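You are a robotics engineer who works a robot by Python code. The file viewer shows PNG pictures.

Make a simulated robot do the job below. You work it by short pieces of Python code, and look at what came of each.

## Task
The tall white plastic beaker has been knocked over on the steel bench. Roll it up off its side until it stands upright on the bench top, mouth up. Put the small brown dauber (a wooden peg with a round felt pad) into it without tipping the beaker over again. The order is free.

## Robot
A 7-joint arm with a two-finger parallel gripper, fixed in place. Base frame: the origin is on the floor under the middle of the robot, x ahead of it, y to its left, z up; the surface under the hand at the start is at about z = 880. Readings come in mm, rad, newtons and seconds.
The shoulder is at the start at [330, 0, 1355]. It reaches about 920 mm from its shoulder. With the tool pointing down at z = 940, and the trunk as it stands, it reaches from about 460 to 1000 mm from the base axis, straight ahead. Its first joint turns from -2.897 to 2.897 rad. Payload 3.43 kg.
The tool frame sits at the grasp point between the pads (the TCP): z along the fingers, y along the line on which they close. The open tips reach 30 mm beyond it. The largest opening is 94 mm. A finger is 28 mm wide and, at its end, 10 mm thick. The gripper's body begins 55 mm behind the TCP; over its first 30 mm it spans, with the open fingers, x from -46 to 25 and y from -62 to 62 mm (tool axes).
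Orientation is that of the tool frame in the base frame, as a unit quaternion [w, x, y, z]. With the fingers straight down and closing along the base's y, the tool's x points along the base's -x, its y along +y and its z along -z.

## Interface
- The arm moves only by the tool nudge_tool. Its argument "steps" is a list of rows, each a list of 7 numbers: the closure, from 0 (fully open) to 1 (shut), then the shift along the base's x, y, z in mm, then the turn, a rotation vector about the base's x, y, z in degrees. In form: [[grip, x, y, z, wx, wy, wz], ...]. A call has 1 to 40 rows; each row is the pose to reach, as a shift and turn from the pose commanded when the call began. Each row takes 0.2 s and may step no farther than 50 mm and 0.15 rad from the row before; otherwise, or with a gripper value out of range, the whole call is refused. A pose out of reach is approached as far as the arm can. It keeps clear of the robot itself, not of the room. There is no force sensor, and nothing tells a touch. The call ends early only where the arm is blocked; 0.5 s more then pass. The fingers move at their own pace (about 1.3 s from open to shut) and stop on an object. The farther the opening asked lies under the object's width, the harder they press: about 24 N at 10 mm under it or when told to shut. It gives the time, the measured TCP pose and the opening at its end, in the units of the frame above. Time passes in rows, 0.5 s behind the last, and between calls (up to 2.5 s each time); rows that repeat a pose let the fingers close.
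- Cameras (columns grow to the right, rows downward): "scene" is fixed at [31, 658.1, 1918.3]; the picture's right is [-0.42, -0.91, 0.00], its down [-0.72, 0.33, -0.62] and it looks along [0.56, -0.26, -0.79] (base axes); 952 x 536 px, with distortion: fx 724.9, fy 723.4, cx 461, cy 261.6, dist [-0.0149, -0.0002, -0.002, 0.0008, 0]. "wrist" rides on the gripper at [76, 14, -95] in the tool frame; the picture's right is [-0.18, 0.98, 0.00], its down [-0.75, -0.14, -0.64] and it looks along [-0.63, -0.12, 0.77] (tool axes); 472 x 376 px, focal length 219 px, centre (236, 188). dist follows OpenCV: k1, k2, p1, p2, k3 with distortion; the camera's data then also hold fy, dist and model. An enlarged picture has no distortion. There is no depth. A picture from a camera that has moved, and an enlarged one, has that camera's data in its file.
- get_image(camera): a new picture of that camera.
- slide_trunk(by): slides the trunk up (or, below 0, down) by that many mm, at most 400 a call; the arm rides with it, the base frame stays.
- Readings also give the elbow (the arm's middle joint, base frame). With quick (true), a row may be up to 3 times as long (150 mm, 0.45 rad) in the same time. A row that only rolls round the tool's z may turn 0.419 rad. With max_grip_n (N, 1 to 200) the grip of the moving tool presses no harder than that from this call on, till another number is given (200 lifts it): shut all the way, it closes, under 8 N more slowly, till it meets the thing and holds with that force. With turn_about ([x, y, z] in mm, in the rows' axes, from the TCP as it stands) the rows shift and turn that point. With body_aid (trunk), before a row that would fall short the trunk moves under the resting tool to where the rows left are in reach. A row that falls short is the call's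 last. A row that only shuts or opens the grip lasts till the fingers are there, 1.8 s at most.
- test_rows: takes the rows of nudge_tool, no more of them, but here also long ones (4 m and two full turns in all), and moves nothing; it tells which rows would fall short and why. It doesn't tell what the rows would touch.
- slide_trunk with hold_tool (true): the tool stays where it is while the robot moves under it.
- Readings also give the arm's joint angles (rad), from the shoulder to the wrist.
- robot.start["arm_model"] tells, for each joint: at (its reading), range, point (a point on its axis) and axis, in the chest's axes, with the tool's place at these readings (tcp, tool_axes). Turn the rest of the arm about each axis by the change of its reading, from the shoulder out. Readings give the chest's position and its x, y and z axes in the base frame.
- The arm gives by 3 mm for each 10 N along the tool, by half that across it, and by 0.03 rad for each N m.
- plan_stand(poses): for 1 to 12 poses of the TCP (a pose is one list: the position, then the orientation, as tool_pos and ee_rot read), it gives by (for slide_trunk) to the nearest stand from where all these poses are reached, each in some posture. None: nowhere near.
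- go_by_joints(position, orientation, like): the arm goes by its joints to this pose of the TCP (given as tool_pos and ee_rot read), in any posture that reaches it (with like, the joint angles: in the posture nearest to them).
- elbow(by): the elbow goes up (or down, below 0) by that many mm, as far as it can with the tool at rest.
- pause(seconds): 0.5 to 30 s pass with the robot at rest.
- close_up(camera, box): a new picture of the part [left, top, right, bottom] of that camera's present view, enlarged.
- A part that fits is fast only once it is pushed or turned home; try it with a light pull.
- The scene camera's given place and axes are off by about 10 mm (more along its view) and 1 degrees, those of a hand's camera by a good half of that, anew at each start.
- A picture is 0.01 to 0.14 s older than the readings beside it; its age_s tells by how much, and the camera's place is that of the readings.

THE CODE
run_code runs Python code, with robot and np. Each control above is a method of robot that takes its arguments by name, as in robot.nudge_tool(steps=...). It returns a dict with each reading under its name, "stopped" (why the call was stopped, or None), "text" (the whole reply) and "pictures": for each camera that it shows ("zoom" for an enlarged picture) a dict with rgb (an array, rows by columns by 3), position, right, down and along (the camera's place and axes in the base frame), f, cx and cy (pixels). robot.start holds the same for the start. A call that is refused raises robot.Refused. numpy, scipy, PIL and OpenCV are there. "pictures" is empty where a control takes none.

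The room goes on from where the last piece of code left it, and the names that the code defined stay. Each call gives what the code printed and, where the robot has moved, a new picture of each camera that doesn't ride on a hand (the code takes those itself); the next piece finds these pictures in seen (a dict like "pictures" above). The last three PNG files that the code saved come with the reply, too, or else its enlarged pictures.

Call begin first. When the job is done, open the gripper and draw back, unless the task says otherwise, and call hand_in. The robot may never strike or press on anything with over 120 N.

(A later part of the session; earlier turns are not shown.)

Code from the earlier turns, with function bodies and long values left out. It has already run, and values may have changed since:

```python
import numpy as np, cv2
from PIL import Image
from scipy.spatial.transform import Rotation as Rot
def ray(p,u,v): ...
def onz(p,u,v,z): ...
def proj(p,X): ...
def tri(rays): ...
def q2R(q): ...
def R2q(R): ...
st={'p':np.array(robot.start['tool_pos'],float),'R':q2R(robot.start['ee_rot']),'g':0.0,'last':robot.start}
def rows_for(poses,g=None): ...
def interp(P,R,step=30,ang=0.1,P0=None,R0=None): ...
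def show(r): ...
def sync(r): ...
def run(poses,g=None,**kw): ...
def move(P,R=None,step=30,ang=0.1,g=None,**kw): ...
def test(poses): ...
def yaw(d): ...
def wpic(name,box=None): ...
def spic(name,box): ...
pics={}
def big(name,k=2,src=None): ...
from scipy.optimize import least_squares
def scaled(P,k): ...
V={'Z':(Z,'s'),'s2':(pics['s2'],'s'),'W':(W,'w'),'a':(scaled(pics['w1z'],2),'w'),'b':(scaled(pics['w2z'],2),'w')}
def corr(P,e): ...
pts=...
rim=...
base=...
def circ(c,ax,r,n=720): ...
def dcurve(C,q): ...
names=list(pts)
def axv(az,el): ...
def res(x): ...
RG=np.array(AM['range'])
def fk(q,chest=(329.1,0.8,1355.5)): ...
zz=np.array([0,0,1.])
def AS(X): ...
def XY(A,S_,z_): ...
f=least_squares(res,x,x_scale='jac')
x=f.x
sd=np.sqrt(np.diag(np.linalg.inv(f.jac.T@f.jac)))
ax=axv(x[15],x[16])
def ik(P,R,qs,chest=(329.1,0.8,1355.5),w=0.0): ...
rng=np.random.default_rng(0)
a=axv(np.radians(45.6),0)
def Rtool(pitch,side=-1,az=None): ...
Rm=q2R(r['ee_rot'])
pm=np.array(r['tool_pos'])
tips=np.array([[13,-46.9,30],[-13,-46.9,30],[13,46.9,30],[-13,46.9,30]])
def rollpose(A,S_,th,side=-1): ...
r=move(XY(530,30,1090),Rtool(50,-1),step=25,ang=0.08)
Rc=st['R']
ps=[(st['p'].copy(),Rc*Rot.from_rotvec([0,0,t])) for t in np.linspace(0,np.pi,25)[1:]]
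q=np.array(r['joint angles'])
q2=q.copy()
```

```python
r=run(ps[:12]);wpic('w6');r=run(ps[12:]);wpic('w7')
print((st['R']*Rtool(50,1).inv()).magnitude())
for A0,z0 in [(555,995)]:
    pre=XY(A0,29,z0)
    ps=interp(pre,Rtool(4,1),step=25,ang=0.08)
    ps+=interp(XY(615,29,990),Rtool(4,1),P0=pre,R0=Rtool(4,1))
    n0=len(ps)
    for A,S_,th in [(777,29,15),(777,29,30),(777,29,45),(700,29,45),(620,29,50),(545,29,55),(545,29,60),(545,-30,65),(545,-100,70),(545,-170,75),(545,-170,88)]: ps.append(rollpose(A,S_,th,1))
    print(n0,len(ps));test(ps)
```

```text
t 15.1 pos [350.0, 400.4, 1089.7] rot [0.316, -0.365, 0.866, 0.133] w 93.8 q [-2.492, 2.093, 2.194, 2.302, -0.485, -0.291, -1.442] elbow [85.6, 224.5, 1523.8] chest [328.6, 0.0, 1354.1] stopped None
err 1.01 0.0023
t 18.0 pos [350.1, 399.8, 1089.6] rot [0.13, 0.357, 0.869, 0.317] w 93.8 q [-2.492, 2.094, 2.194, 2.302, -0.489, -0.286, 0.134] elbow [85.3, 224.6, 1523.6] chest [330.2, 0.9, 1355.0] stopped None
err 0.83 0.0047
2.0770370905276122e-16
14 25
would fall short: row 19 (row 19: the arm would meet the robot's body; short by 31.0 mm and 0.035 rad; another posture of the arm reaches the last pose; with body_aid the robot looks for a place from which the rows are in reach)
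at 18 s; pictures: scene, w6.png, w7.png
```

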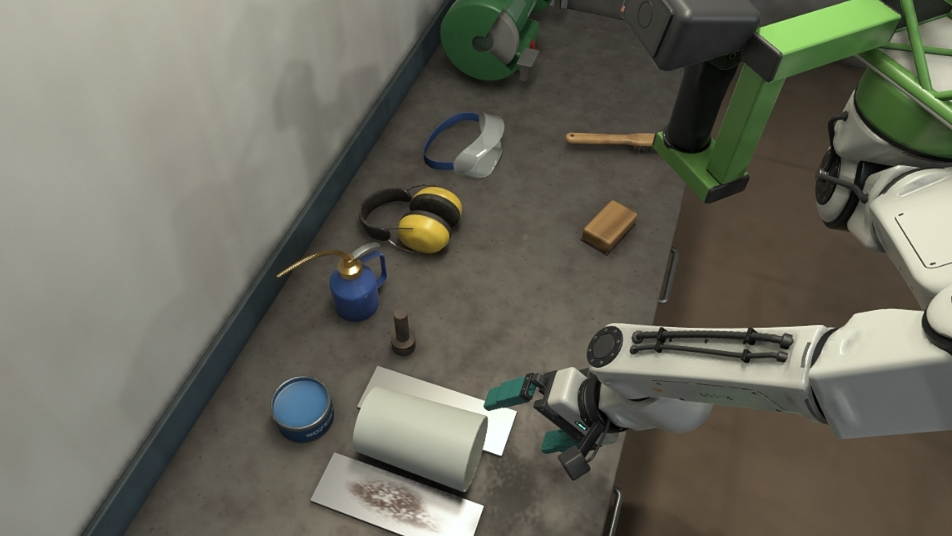

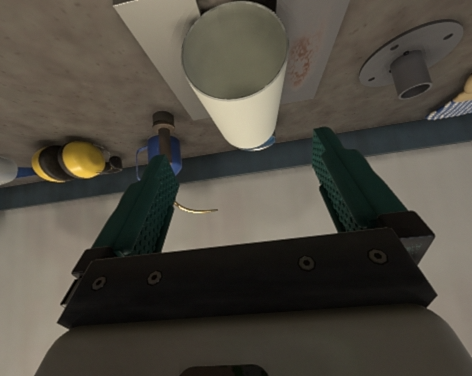

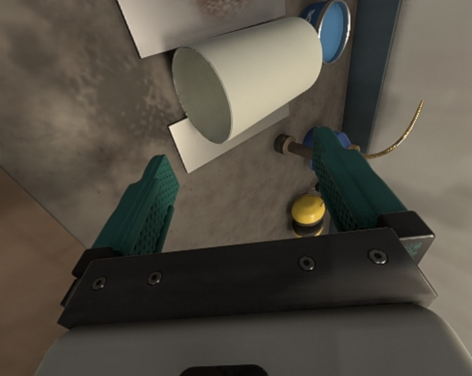

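```python
wpic('w7z',[130,0,360,183]);big('w7z');big('w6')
ps=interp(XY(545,29,1000),Rtool(4,1),step=25,ang=0.06)
t=test(ps)
if 'every row' in t['text']:
    r=run(ps);print(fk(r['joint angles'])[2])
    wpic('w8');big('w8')
```

```text
would fall short: row 8 (row 8: the arm would meet the robot's body; short by 6.0 mm and 0.052 rad; another posture of the arm reaches the last pose; with body_aid the robot looks for a place from which the rows are in reach)
at 18 s; pictures: scene, w7z.png, w7z_b.png, w6_b.png
```

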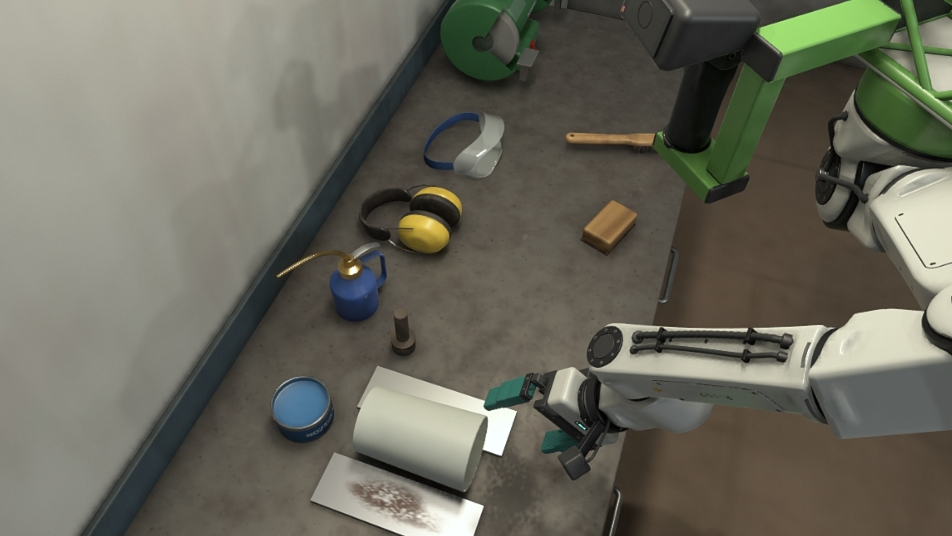

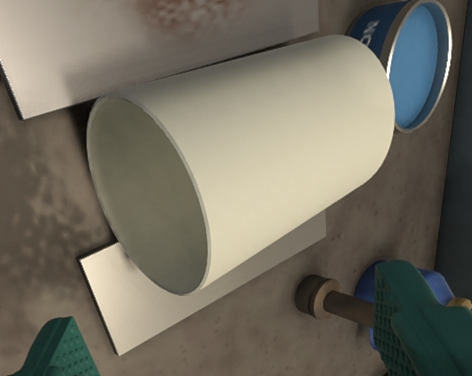

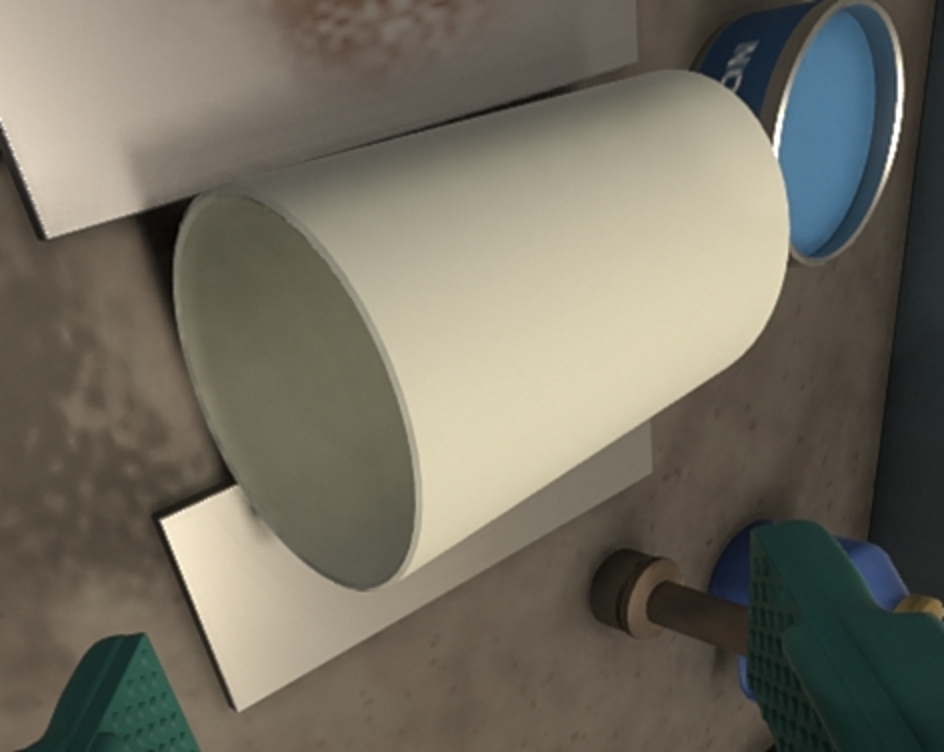

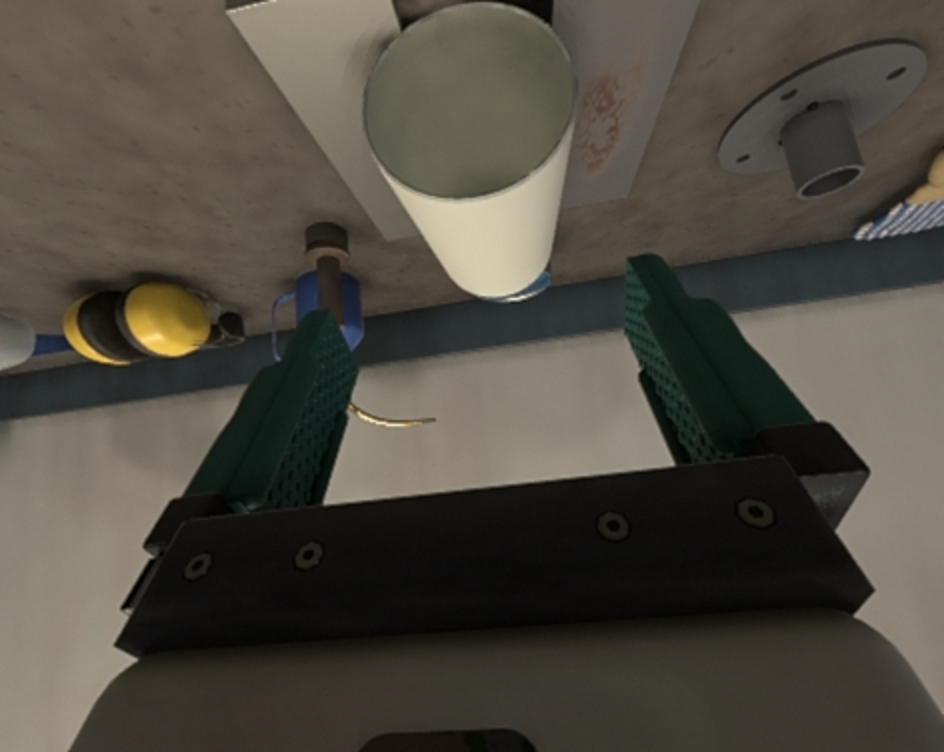

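```python
V['e']=(scaled(pics['w7z'],2),'w');V['f']=(scaled(pics['w6'],2),'w')
pts['p1c'].update(e=(161,520));pts['p1b'].update(e=(238,711),f=(227,11));pts['p2b'].update(e=(48,238));pts['p1a'].update(e=(652,473),f=(386,240))
rim['e']=[(173,280),(180,228),(200,195),(230,183),(270,197),(320,242),(365,305),(400,380),(420,460),(421,530),(403,577),(370,590),(330,577),(285,542),(240,485),(205,420),(182,350)]
rim['f']=[(362,105),(375,60),(405,27),(445,6),(490,2),(535,15),(565,45),(578,90),(570,130),(545,167),(505,191),(460,200),(415,190),(380,160)]
base['e']=[(680,70),(720,83),(755,118),(778,165),(789,225),(785,280),(768,322),(742,357)]
base['f']=[(455,283),(480,296),(505,296),(530,284),(548,260)]
wv=[k for k in V if V[k][1]=='w']
camT={'position':np.array([76,14,-95.]),'f':219.4*2,'cx':236.5*2-.5,'cy':188.5*2-.5}
r=st['last'];Rm=q2R(r['ee_rot']);P7=pics['w7']
for k in('right','down','along'):camT[k]=Rm.inv().apply(P7[k])
print(Rm.inv().apply(P7['position']-np.array(r['tool_pos'])),camT)
camT['position']=Rm.inv().apply(P7['position']-np.array(r['tool_pos']))
tipuv=np.array([(331,310),(358,372),(627,260),(625,330)])
def res2(y):
    x=y[:38];pv=y[38:38+6*len(wv)].reshape(-1,6);hw,tz=y[-2:]
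    es,ew=x[:6],x[6:12];C={k:corr(P,es if t=='s' else ew+pv[wv.index(k)]) for k,(P,t) in V.items()}
    r=list(es/[.6,.6,.6,6,6,10])+list(ew/[.35,.35,.35,3,3,4])+list((pv/[.15,.15,.15,.6,.6,.6]).ravel())+[(hw-13)/1,(tz-30)/1]
    tp=np.array([[hw,-46.9,tz],[-hw,-46.9,tz],[hw,46.9,tz],[-hw,46.9,tz]])
    r+=list(((proj(corr(camT,ew),tp)-tipuv)/2).ravel())
    c=x[12:15];ax=axv(x[15],x[16]);R1,R2,L=x[17:20]
    r.append(((c[2]-R1)-(c[2]+ax[2]*L-R2))/0.3)
    X=x[20:].reshape(-1,3)
    for n,Xi in zip(names,X):
        for k,uv in pts[n].items(): r+=list((proj(C[k],Xi)[0]-uv)/1.5)
    r+=list((X[:5,2]-X[:5,2].mean())/0.3)
    for k,q in rim.items(): r+=list(dcurve(proj(C[k],circ(c,ax,R1,240)),q)/1.5)
    for k,q in base.items(): r+=list(dcurve(proj(C[k],circ(c+L*ax,ax,R2,240)),q)/1.5)
    return np.array(r)
y0=np.r_[x,np.zeros(6*len(wv)),13,30];y0[:12]=0
f=least_squares(res2,y0,x_scale='jac',max_nfev=25);y=f.x;x=y[:38]
print('rms',np.sqrt((f.fun**2).mean()));sd=np.sqrt(np.diag(np.linalg.inv(f.jac.T@f.jac)))
print('es',x[:6],'ew',x[6:12],y[-2:]);print(y[38:-2].reshape(-1,6));print('mouth',x[12:15],AS(x[12:15]),sd[12:15],'az,el',np.degrees(x[15:17]),'R1 R2 L',x[17:20],sd[17:20])
for n,Xi in zip(names,x[20:].reshape(-1,3)):print(n,AS(Xi))
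ax=axv(x[15],x[16]);print('base',AS(x[12:15]+ax*x[19])); print('bottoms',x[14]-x[17],x[14]+ax[2]*x[19]-x[18])
```

```text
[ 76.28   15.035 -96.692] {'position': array([ 76.,  14., -95.]), 'f': 438.8, 'cx': 472.5, 'cy': 376.5, 'right': array([-0.185,  0.983, -0.   ]), 'down': array([-0.753, -0.142, -0.643]), 'along': array([-0.631, -0.119,  0.766])}
rms 0.7497420837778945
es [ 0.254  0.137  0.248 10.557  5.754 -2.816] ew [ 0.123 -0.351  0.042 -1.809 -1.366  0.104] [12.892 27.83 ]
[[ 0.003  0.015  0.007  0.016  0.001 -0.019]
 [ 0.007 -0.078  0.117  0.044 -0.142 -0.093]
 [-0.262  0.128  0.033  0.374  0.746 -0.096]
 [ 0.033  0.127  0.034  1.417  0.406 -0.478]
 [-0.07  -0.053 -0.062 -0.388  0.332 -0.369]
 [ 0.127  0.043 -0.053  0.365 -0.56   0.839]
 [ 0.031  0.006 -0.032 -0.395  0.145  0.024]]
mouth [400.127 453.852 934.721] [604.219  31.664 934.721] [0.56  0.619 1.114] az,el [45.441 -2.013] R1 R2 L [ 55.295  49.743 168.785] [0.292 0.327 0.928]
p1a [808.349 -77.627 887.488]
p1b [571.821 -75.194 887.511]
p1c [572.434   2.616 887.599]
p2b [573.202  83.329 887.41 ]
p2c [574.319 161.148 887.478]
dtop [ 783.901 -130.788  976.473]
base [772.899  31.196 928.793]
bottoms 879.4258254707064 879.0493809744441
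at 18 s; pictures: none, as the robot has not moved
```

```python
r=robot.slide_trunk(by=55);show(r);sync(r)
a=axv(np.radians(45.45),0);s=np.cross(zz,a)
print(AS(x[12:15]),[AS(X_).round(1) for X_ in x[20:].reshape(-1,3)])
def rp(A,S_,th,psi=0,Lg=158,Hg=109):
    t=np.radians(th);az=Rot.from_euler('z',psi,degrees=True).apply(a)
    return XY(A,S_,880)+az*(-Lg*np.cos(t)+Hg*np.sin(t))+zz*(Lg*np.sin(t)+Hg*np.cos(t)),Rtool(4+th,1,az)
pre=XY(555,32,997)
ps0=interp(pre,Rtool(4,1),step=25,ang=0.08)
ps0+=interp(XY(615,32,989),Rtool(4,1),P0=pre,R0=Rtool(4,1))
print(len(ps0))
for path in ([(773,35,10),(773,43,20),(773,43,30),(773,43,45),(730,43,45),(690,43,48),(650,43,50),(600,43,50),(550,43,50),(550,43,60),(550,-30,65),(550,-100,70),(550,-170,75),(550,-170,88)],
 [(773,35,10),(773,43,20),(773,43,30),(773,43,45),(730,43,45,-10),(690,43,48,-25),(650,43,50,-40),(600,43,50,-50),(550,43,50,-60),(540,0,50,-60),(540,-50,50,-60),(540,-100,50,-60),(570,-170,50,-60),(570,-170,70,-60),(570,-170,88,-60)]):
    test(ps0+[rp(*w_) for w_ in path])
```

```text
t 19.2 pos [349.0, 400.7, 1145.1] rot [0.131, 0.355, 0.87, 0.316] w 93.8 q [-2.489, 2.096, 2.197, 2.304, -0.471, -0.29, 0.113] elbow [85.1, 225.0, 1576.3] chest [330.0, 1.2, 1410.5] stopped None
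[604.134  33.246 934.721] [array([808.5, -75.5, 887.5]), array([572. , -73.7, 887.5]), array([572.4,   4.1, 887.6]), array([573. ,  84.8, 887.4]), array([573.9, 162.7, 887.5]), array([ 784.2, -128.7,  976.5])]
14
would fall short: row 6 (row 6: the arm would meet the robot's body; short by 6.0 mm and 0.035 rad; another posture of the arm reaches the last pose; with body_aid the robot looks for a place from which the rows are in reach)
would fall short: row 6, 28, 29 (row 6: the arm would meet the robot's body; short by 6.0 mm and 0.035 rad; another posture of the arm reaches the last pose; with body_aid the robot looks for a place from which the rows are in reach)
at 19 s; pictures: scene
```

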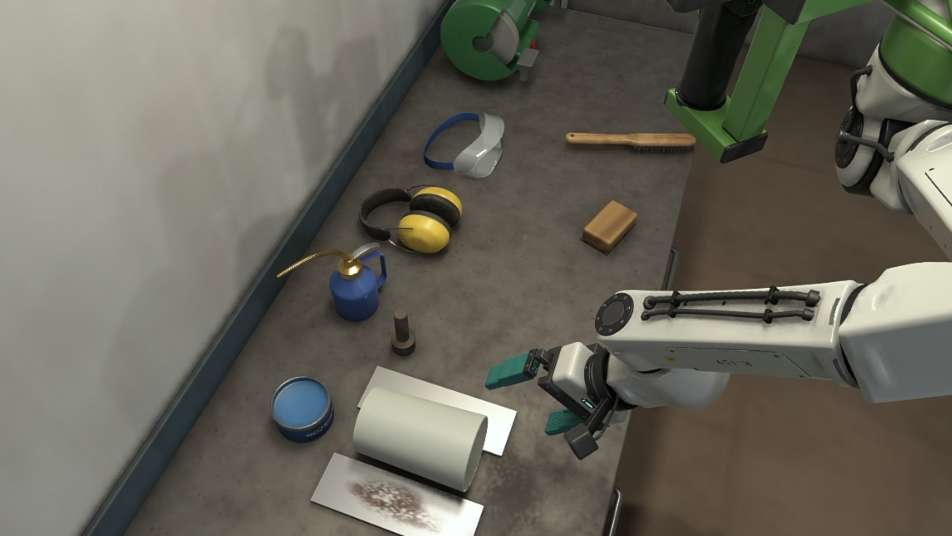

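```python
def chain(wps,step=25,ang=0.08):
    ps=[];P0,R0_=st['p'],st['R']
    for P,R in wps:
        ps+=interp(P,R,step,ang,P0,R0_);P0,R0_=ps[-1]
    return ps
cands={'A':[(XY(545,33,1045),Rtool(45,1))],'B':[(XY(560,90,1080),Rtool(30,1))],'C':[(XY(610,33,1120),Rtool(25,1)),(XY(560,33,1070),Rtool(10,1))],'D':[(XY(560,33,1060),Rtool(35,1))]}
path=[(773,35,10),(773,44,20),(773,44,30),(773,44,45),(730,44,45),(690,44,45),(650,44,45),(600,44,45),(550,44,45),(550,44,60),(550,-30,65),(550,-100,70),(550,-170,75),(550,-170,88)]
for k,wp in cands.items():
    ps=chain(wp+[(XY(555,33,997),Rtool(4,1)),(XY(615,33,989),Rtool(4,1))],step=30)
    print(k,len(ps));test(ps+[rp(*w_) for w_ in path])
```

```text
A 16
would fall short: row 9 (row 9: the arm would meet the robot's body; short by 5.0 mm and 0.07 rad; another posture of the arm reaches the last pose; with body_aid the robot looks for a place from which the rows are in reach)
B 14
would fall short: row 7, 28 (row 7: the arm would meet the robot's body; short by 9.0 mm and 0.035 rad; another posture of the arm reaches the last pose; with body_aid the robot looks for a place from which the rows are in reach)
C 16
would fall short: row 9 (row 9: the arm would meet the robot's body; short by 17.0 mm and 0.07 rad; another posture of the arm reaches the last pose; with body_aid the robot looks for a place from which the rows are in reach)
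D 14
would fall short: row 7, 28 (row 7: the arm would meet the robot's body; short by 5.0 mm and 0.035 rad; another posture of the arm reaches the last pose; with body_aid the robot looks for a place from which the rows are in reach)
at 19 s; pictures: scene
```

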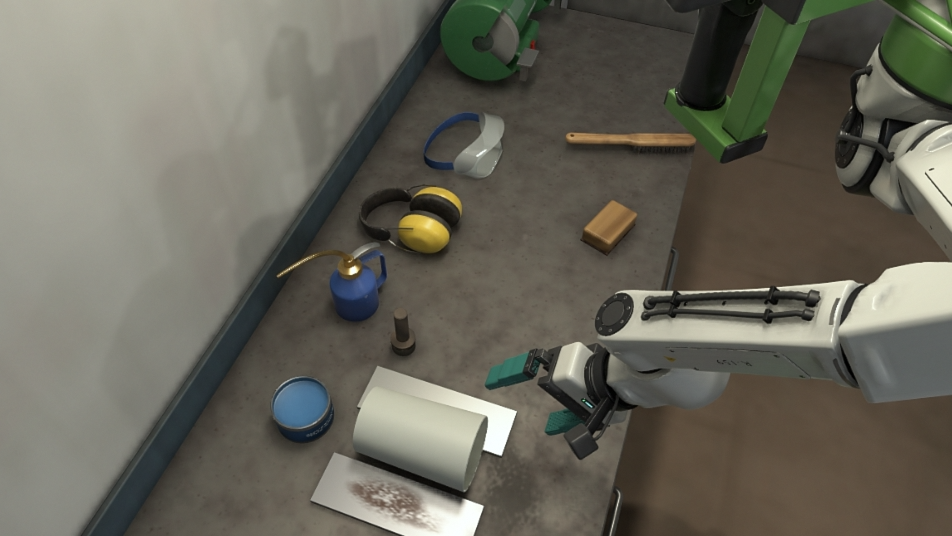

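```python
r=move(XY(560,33,1070),Rtool(45,1),step=25,ang=0.08)
r=robot.elbow(by=-200);show(r);sync(r)
ps=chain([(XY(555,33,997),Rtool(4,1)),(XY(615,33,989),Rtool(4,1))],step=30,ang=0.06)
print(len(ps));test(ps+[rp(*w_) for w_ in path])
```

```text
t 20.6 pos [371.5, 421.7, 1070.6] rot [0.141, 0.349, 0.855, 0.356] w 93.8 q [-2.484, 1.78, 2.218, 2.192, -0.291, -0.41, 0.178] elbow [57.2, 247.6, 1465.3] chest [329.9, 1.2, 1410.5] stopped None
err 2.3 0.0092
t 22.2 pos [371.2, 421.9, 1072.3] rot [0.141, 0.349, 0.855, 0.356] w 93.8 q [-2.637, 1.669, 2.077, 2.143, -0.744, -0.408, 0.756] elbow [21.0, 210.5, 1407.4] chest [329.6, 0.8, 1388.2] stopped None
15
would fall short: row 25 (row 25: the arm would meet the robot's body; short by 21.0 mm and 0.122 rad; another posture of the arm reaches the last pose; with body_aid the robot looks for a place from which the rows are in reach)
at 22 s; pictures: scene
```

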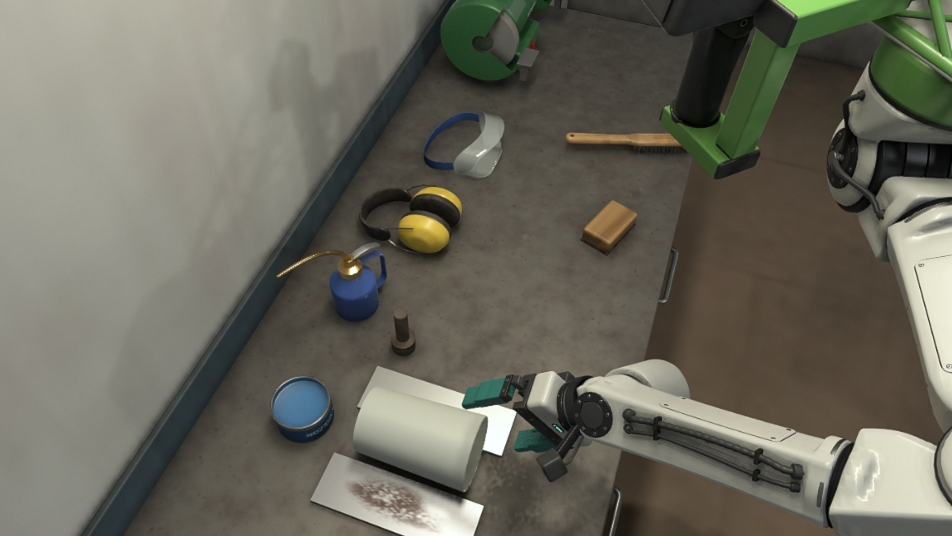

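```python
ps=chain([(XY(555,33,992),Rtool(4,1))],step=20,ang=0.06)
t=test(ps)
if 'every row' in t['text']:
    r=run(ps,g=0.57);print(fk(r['joint angles'],r['chest position'])[2])
    wpic('w8');big('w8')
```

```text
every row is in reach
t 26.6 pos [366.1, 416.9, 991.8] rot [0.261, 0.278, 0.678, 0.629] w 40.7 q [-2.772, 1.278, 2.527, 2.075, 1.553, -0.693, -0.876] elbow [15.8, 146.0, 1247.8] chest [330.7, 0.4, 1386.1] stopped None
err 1.8 0.0071
[[ 330.6      0.2   1486.3  ]
 [ 330.607    0.196 1386.3  ]
 [ 231.166   38.74  1354.224]
 [  15.383  145.537 1249.942]
 [  78.791  189.177 1168.902]
 [ 221.878  273.092 1005.515]
 [ 271.147  322.544 1000.31 ]]
at 27 s; pictures: scene, w8.png, w8_b.png
```

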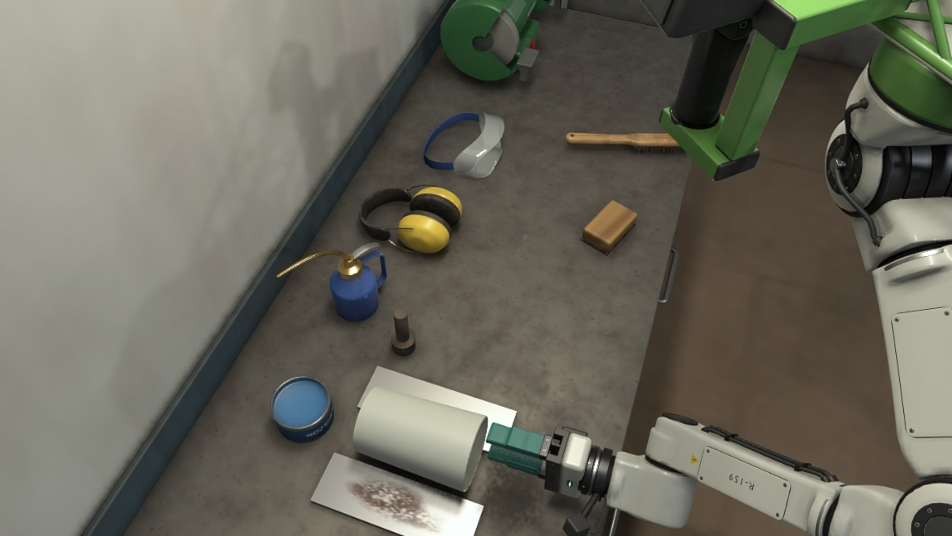

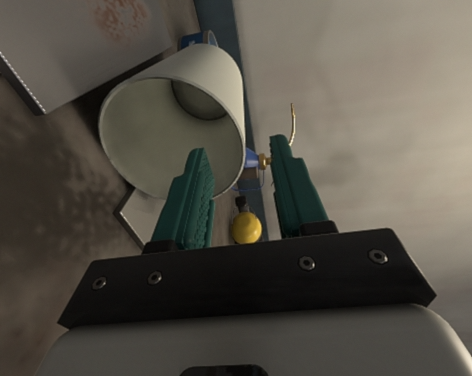

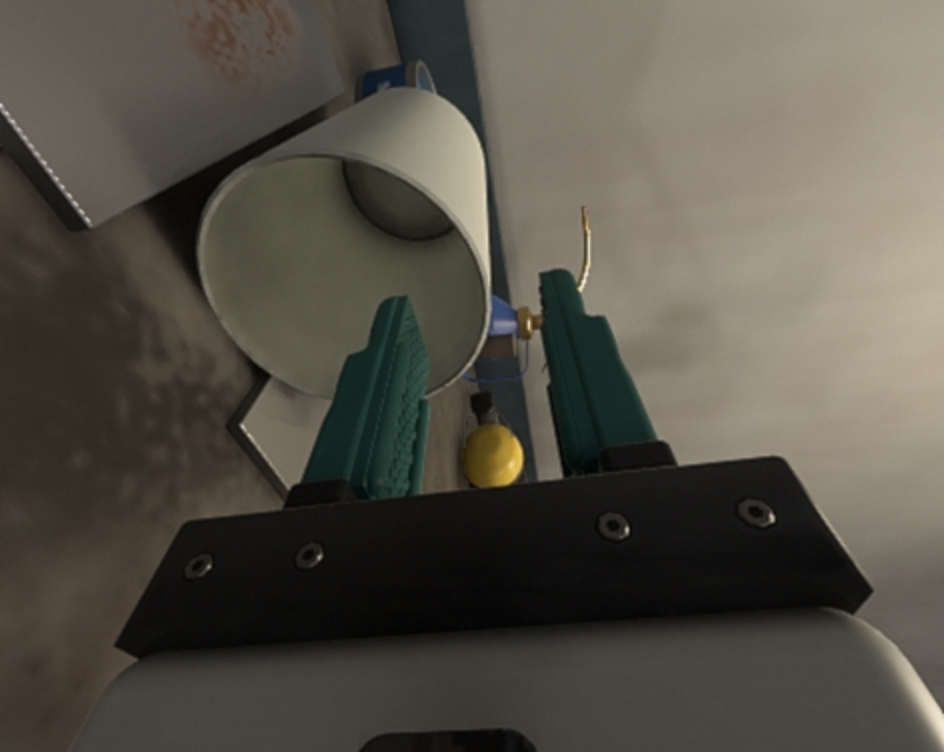

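```python
es,ew=x[:6].copy(),x[6:12].copy();R1,R2,L=x[17:20];Cm=x[12:15].copy();ax0=axv(x[15],x[16])
def overlay(P,e,curves,name,k=1):
    Q=corr(scaled(P,k),e);im=np.array(Image.fromarray(P['rgb']).resize((P['rgb'].shape[1]*k,P['rgb'].shape[0]*k),Image.BICUBIC))
    for C,col in curves:
        C=np.atleast_2d(C);C=C[(C-Q['position'])@Q['along']>10]
        if len(C)==0: continue
        for u,v in proj(Q,C):
            if abs(u)<5000 and abs(v)<5000: cv2.circle(im,(int(round(u)),int(round(v))),1,col,-1)
    Image.fromarray(im).save(name+'.png')
def beak(c,ax): return [(circ(c,ax,R1,60),(255,0,0)),(circ(c+L*ax,ax,R2,60),(0,255,0))]
def tipsw(r):
    h=r['gripper_width']/2;tp=np.array([[xx,yy,30] for xx in(-13,13) for yy in (-h,h)])
    return [(np.array(r['tool_pos'])+q2R(r['ee_rot']).apply(tp),(255,255,0))]
P=wpic('w8z',[80,20,330,220]);overlay(P,ew,beak(Cm,ax0)+tipsw(st['last']),'o1',2)
P=spic('s3',[340,370,620,528]);overlay(P,es,beak(Cm,ax0)+tipsw(st['last']),'o2')
```

```text
at 27 s; pictures: o1.png, s3.png, o2.png
```

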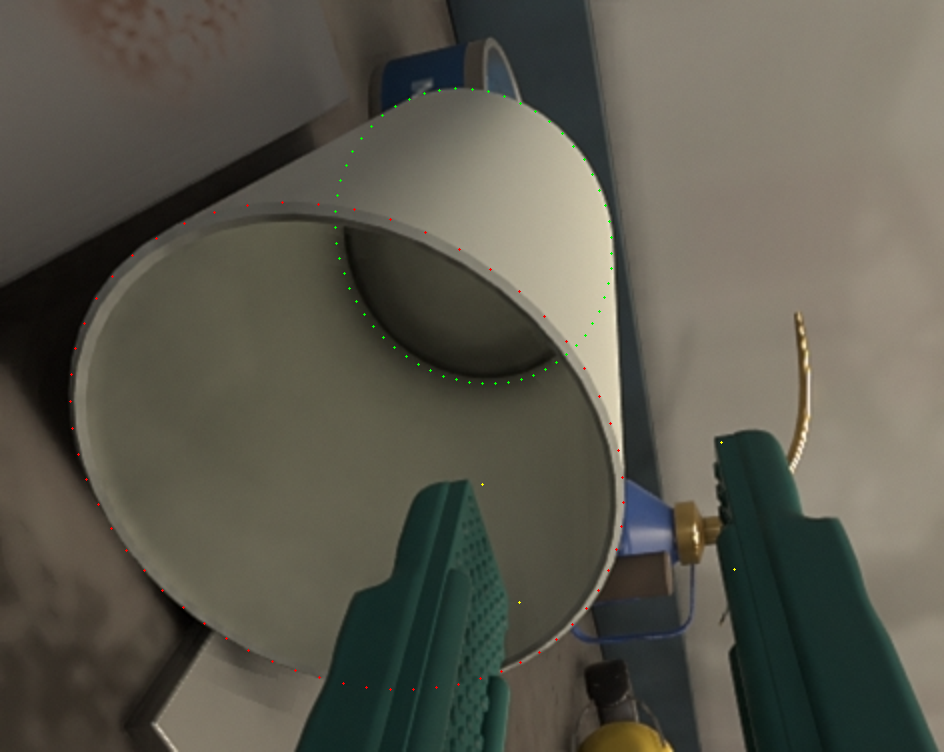

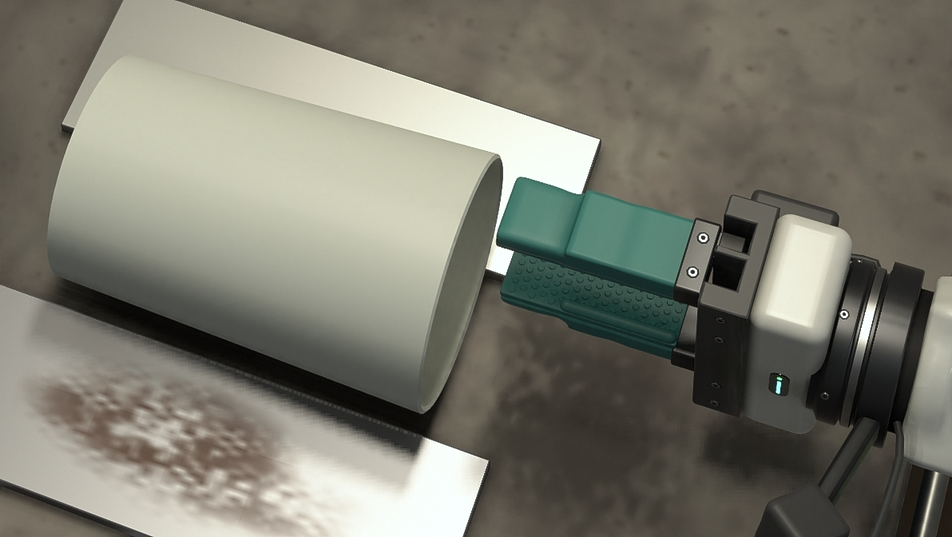

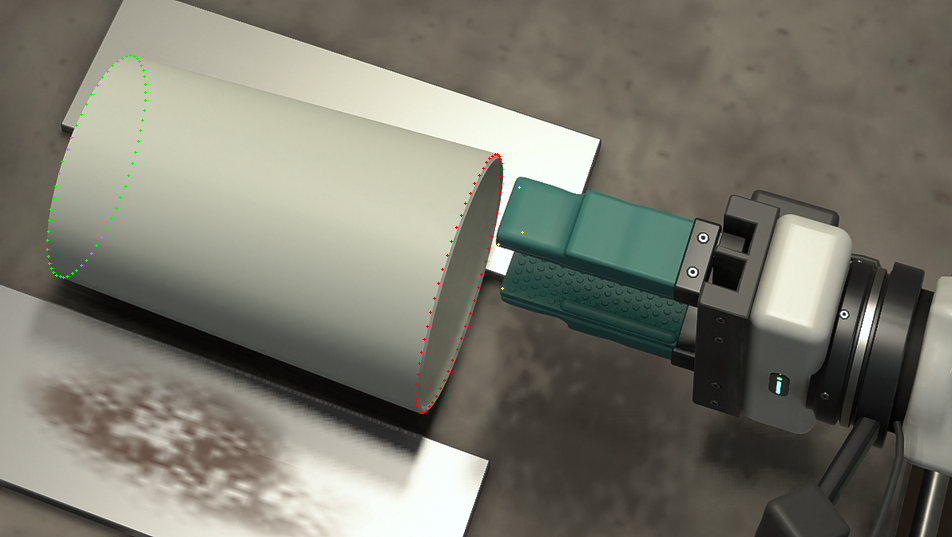

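```python
r=move(XY(616,33.2,988.6),Rtool(3.9,1),step=12)
P=wpic('w9');overlay(P,ew,beak(Cm,ax0)+tipsw(st['last']),'o1',2)
P=spic('s3',[340,370,620,528])
def lin(keys,step=15,ang=5):
    out=[]
    for k0,k1 in zip(keys[:-1],keys[1:]):
        k0=np.array(k0,float);k1=np.array(k1,float);n=int(np.ceil(max(np.linalg.norm((k1-k0)[:2])/step,np.abs((k1-k0)[2:4]).max()/ang,1)))
        out+=[tuple(k0+(k1-k0)*i/n) for i in range(1,n+1)]
    return out
for keys in ([(773,33,0,0),(773,44,20,0),(773,44,45,0),(550,44,45,0),(550,-170,70,0),(550,-170,88,0)],
 [(773,33,0,0),(773,44,20,0),(773,44,50,0),(550,44,50,0),(550,-20,60,0),(550,-170,80,0),(550,-170,88,0)],
 [(773,33,0,0),(773,44,20,0),(773,44,50,0),(545,44,55,-30),(545,-170,80,-30),(545,-170,88,-30)],
 [(773,33,0,0),(773,44,20,0),(773,44,50,0),(545,44,60,-45),(545,-140,80,-45),(545,-140,88,-45)]):
    k=lin(keys,30,7);print(len(k));test([rp(*w_) for w_ in k])
```

```text
t 28.3 pos [408.3, 461.1, 985.0] rot [0.26, 0.278, 0.675, 0.632] w 40.7 q [-2.655, 1.196, 2.405, 1.976, 1.445, -0.642, -0.819] elbow [43.4, 179.5, 1227.9] chest [330.6, 0.5, 1391.5] stopped None
err 3.79 0.0041
26
every row is in reach
26
would fall short: row 8, 9 (row 8: joint 3 at its end (1 is at the shoulder); short by 7.0 mm and 0.035 rad; another posture of the arm reaches the last pose; with body_aid the robot looks for a place from which the rows are in reach)
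26
would fall short: row 8, 9, 10, 15, 16, 17, 18, 19, 20, 21, 22, 23, 24, 25, 26 (row 8: joint 3 at its end (1 is at the shoulder); short by 7.0 mm and 0.035 rad; another posture of the arm reaches the last pose; with body_aid the robot looks for a place from which the rows are in reach)
25
would fall short: row 8, 9, 10, 11, 14 (row 8: joint 3 at its end (1 is at the shoulder); short by 7.0 mm and 0.035 rad; another posture of the arm reaches the last pose; with body_aid the robot looks for a place from which the rows are in reach)
at 28 s; pictures: scene, w9.png, o1.png, s3.png
```

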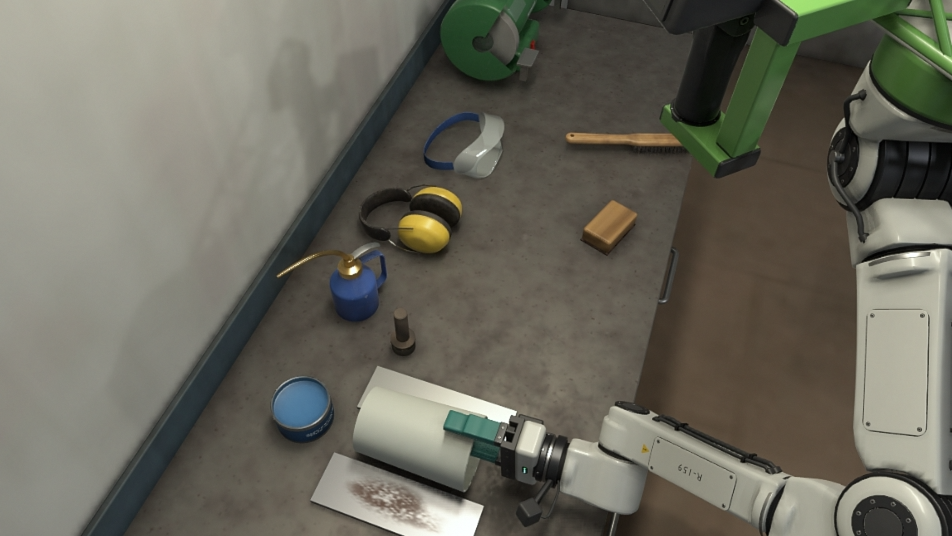

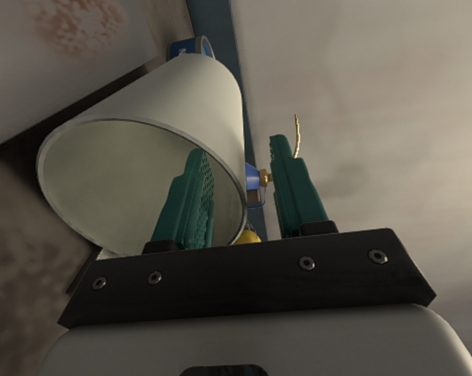

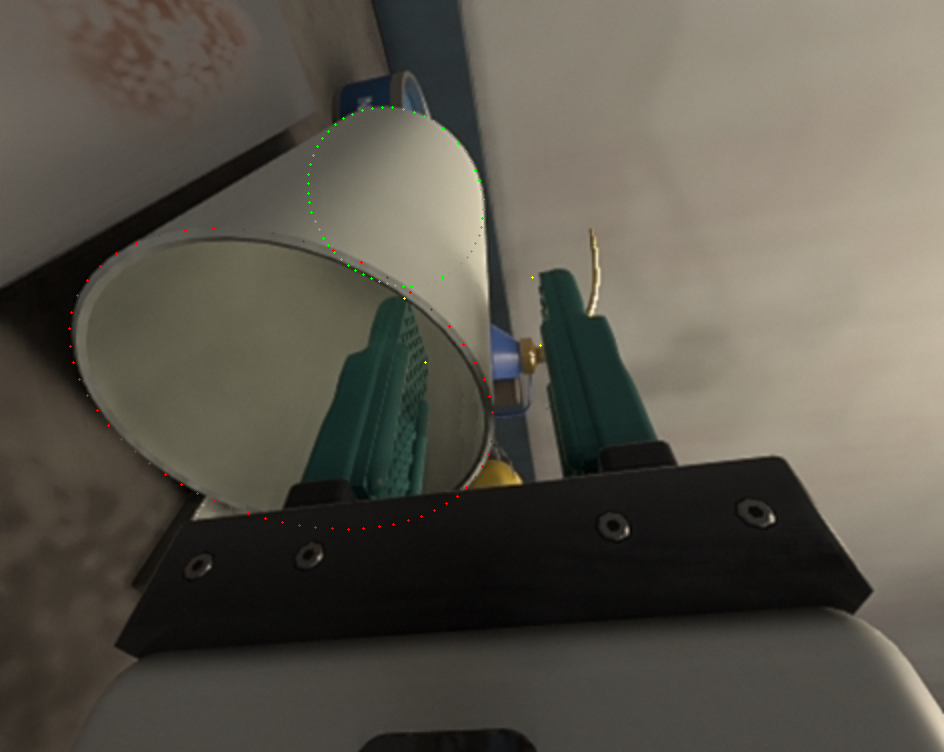

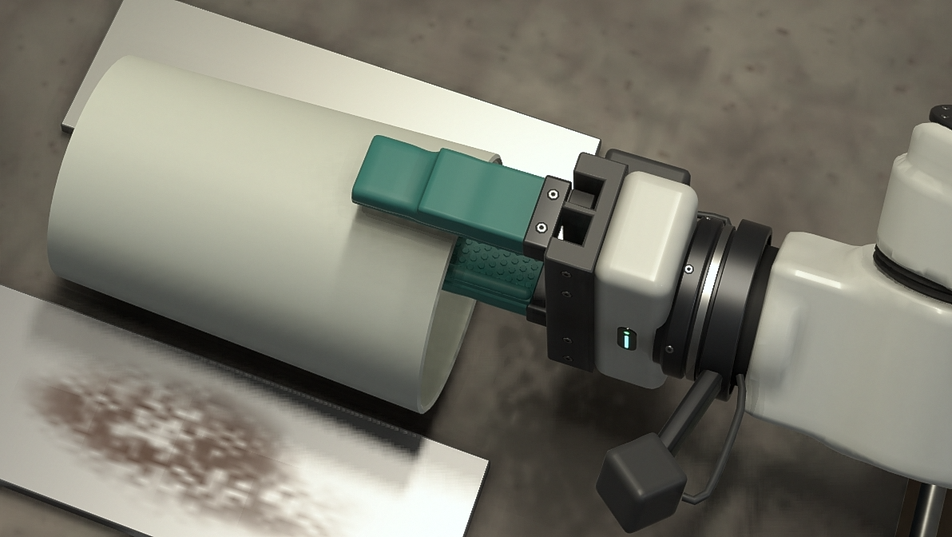

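```python
r=robot.pause(seconds=1.5);show(r);print(AS(np.array(r['tool_pos'])))
r=move(st['p']+[0,0,1.0]);print(AS(np.array(r['tool_pos'])))
P=wpic('w9');overlay(P,ew,beak(Cm,ax0)+tipsw(st['last']),'o1',2)
```

```text
t 29.8 pos [408.2, 460.8, 985.1] rot [0.26, 0.278, 0.675, 0.632] w 40.7 q [-2.656, 1.196, 2.405, 1.976, 1.445, -0.642, -0.819] elbow [46.7, 179.5, 1230.8] chest [330.6, 0.5, 1391.5] stopped None
[614.749  32.367 985.1  ]
t 30.3 pos [407.6, 462.5, 988.0] rot [0.26, 0.278, 0.675, 0.632] w 40.7 q [-2.656, 1.197, 2.403, 1.977, 1.443, -0.641, -0.817] elbow [45.8, 179.7, 1230.2] chest [330.6, 0.5, 1391.5] stopped None
err 1.84 0.0041
[615.54   33.987 988.   ]
at 30 s; pictures: scene, w9.png, o1.png
```

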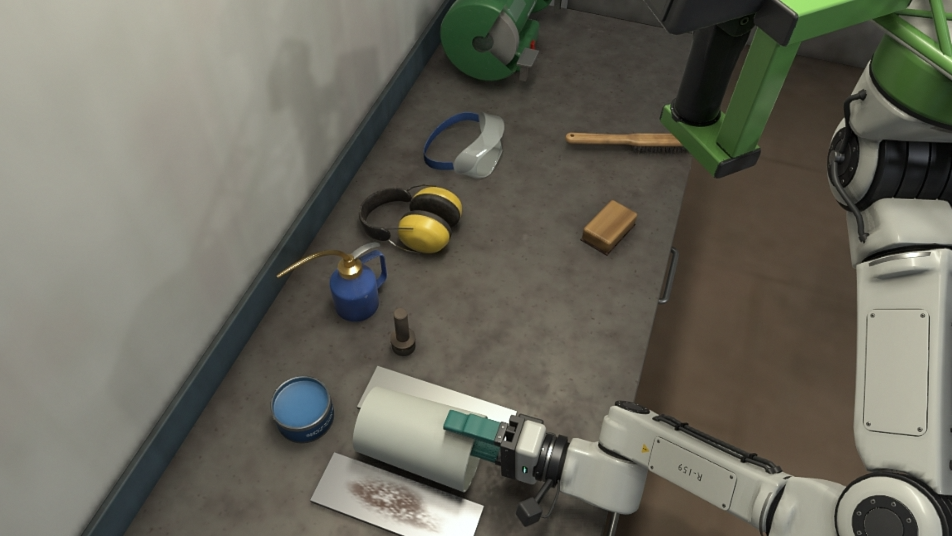

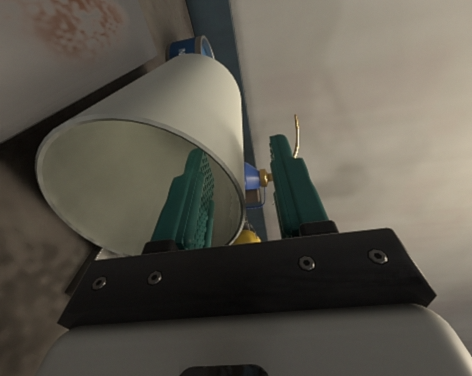

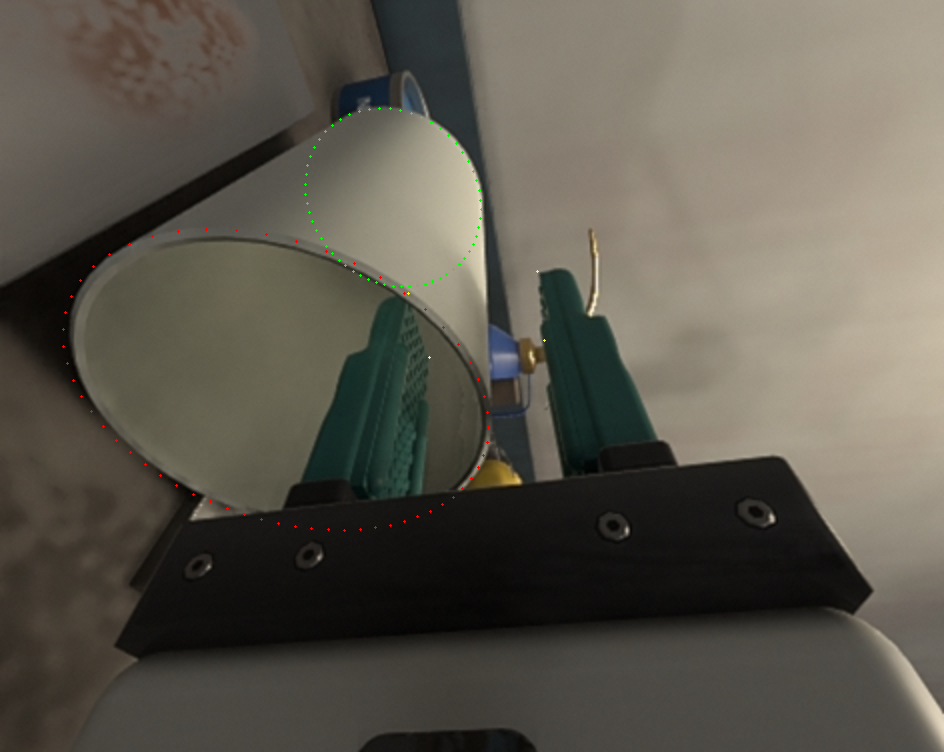

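```python
st['p']=XY(615.6,33.2,987.4)
rows=[[g,0,0,0,0,0,0] for g in (0.65,0.72,0.78,0.84,0.88,0.92,0.96,1,1,1)]
r=robot.nudge_tool(steps=rows);st['g']=1.0;st['last']=r;show(r);print(AS(np.array(r['tool_pos'])))
P=wpic('w10');overlay(P,ew,beak(Cm,ax0)+tipsw(st['last']),'o1',2)
P=spic('s4',[340,370,620,528]);overlay(P,es,beak(Cm,ax0),'o2')
```

```text
t 33.7 pos [407.2, 462.6, 988.0] rot [0.26, 0.278, 0.676, 0.631] w 7.5 q [-2.655, 1.201, 2.403, 1.981, 1.435, -0.639, -0.812] elbow [46.3, 179.4, 1230.5] chest [330.7, 0.5, 1391.4] stopped None
[615.33   34.342 988.   ]
at 34 s; pictures: scene, o1.png, s4.png, o2.png
```

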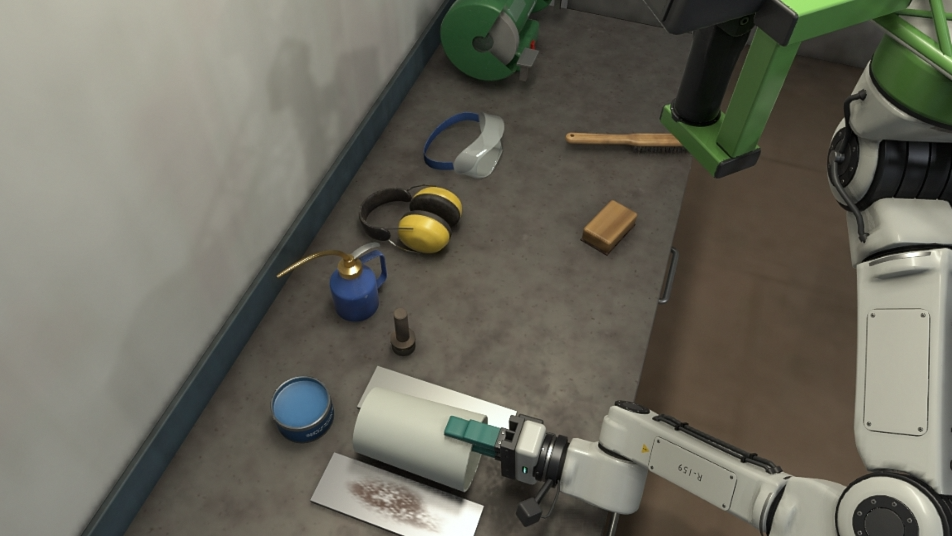

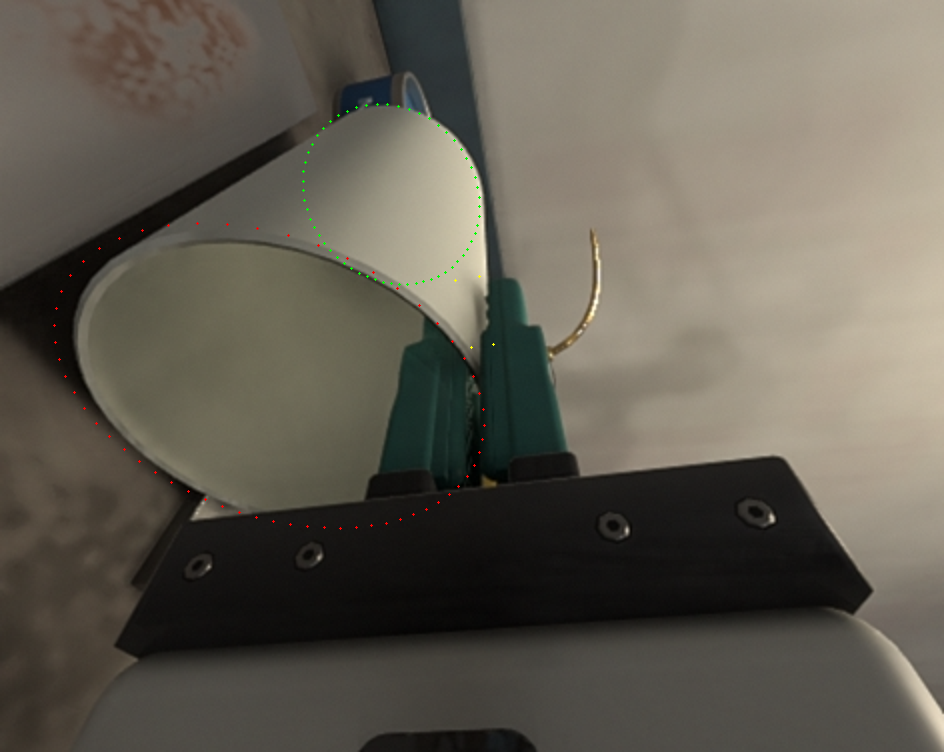

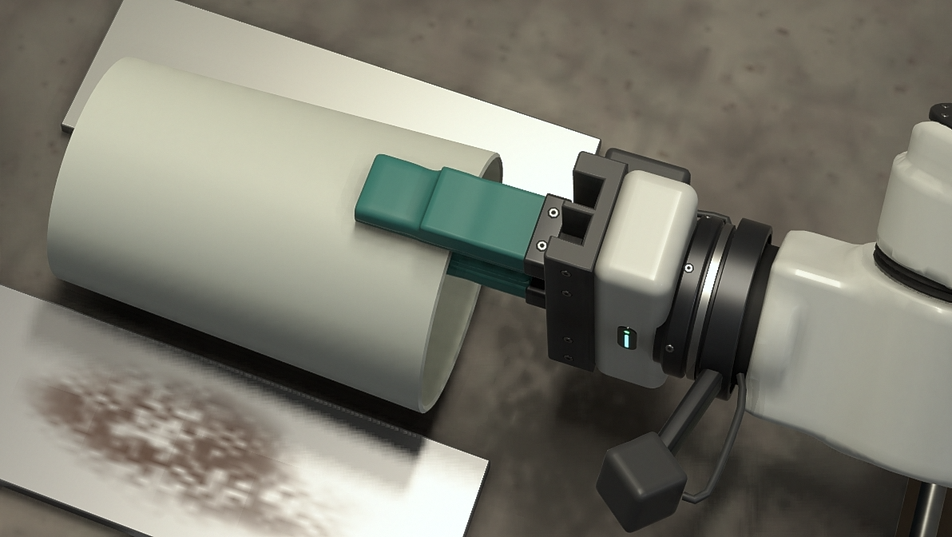

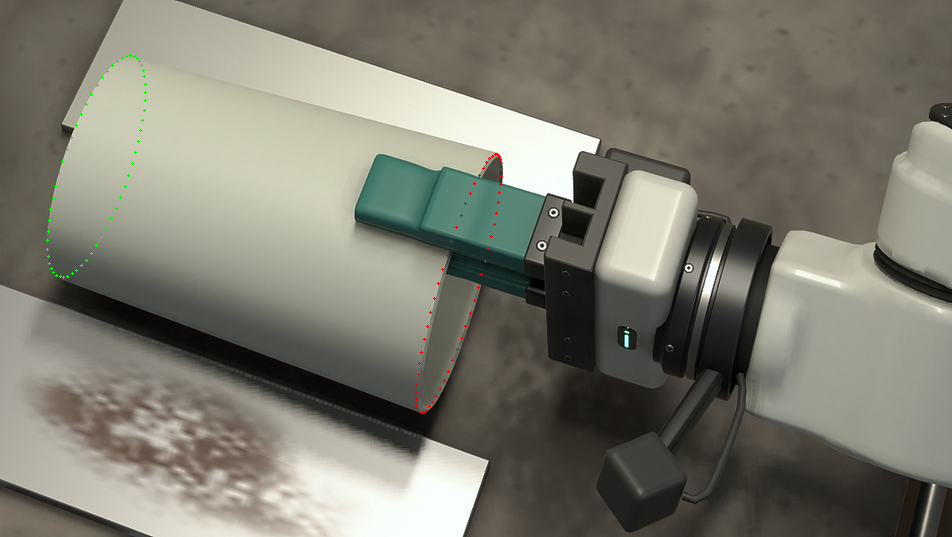

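```python
G0=(st['p'].copy(),st['R']);piv0=XY(771.1,33.2,879.5)
def rp(A,S_,th,psi=0,dz=-0.7):
    R=Rot.from_euler('z',psi,degrees=True)*Rot.from_rotvec(s*np.radians(th))
    return XY(A,S_,879.5+dz)+R.apply(G0[0]-piv0),R*G0[1]
cT=G0[1].inv().apply(Cm-G0[0]);axT=G0[1].inv().apply(ax0)
def beak_now(): return st['p']+st['R'].apply(cT),st['R'].apply(axT)
k=lin([(771.1,33.2,0,0),(770,35,4,0),(766,44.5,20,0)],8,2)
ps=[rp(*w_) for w_ in k];t=test(ps)
if 'every row' in t['text']:
    r=run(ps);print(AS(np.array(r['tool_pos'])),AS(st['p']))
    P=wpic('w11');big('w11')
    P=spic('s5',[320,340,640,520]);overlay(P,es,beak(*beak_now()),'o2')
```

```text
every row is in reach
t 36.2 pos [428.3, 499.9, 1033.8] rot [0.207, 0.319, 0.775, 0.504] w 7.5 q [-2.346, 1.602, 2.304, 2.075, 0.59, -0.586, -0.543] elbow [88.3, 283.1, 1373.8] chest [330.7, 0.5, 1391.4] stopped None
err 1.06 0.0031
[ 656.714   45.472 1033.8  ] [ 656.782   44.5   1033.377]
at 36 s; pictures: scene, w11_b.png, s5.png, o2.png
```

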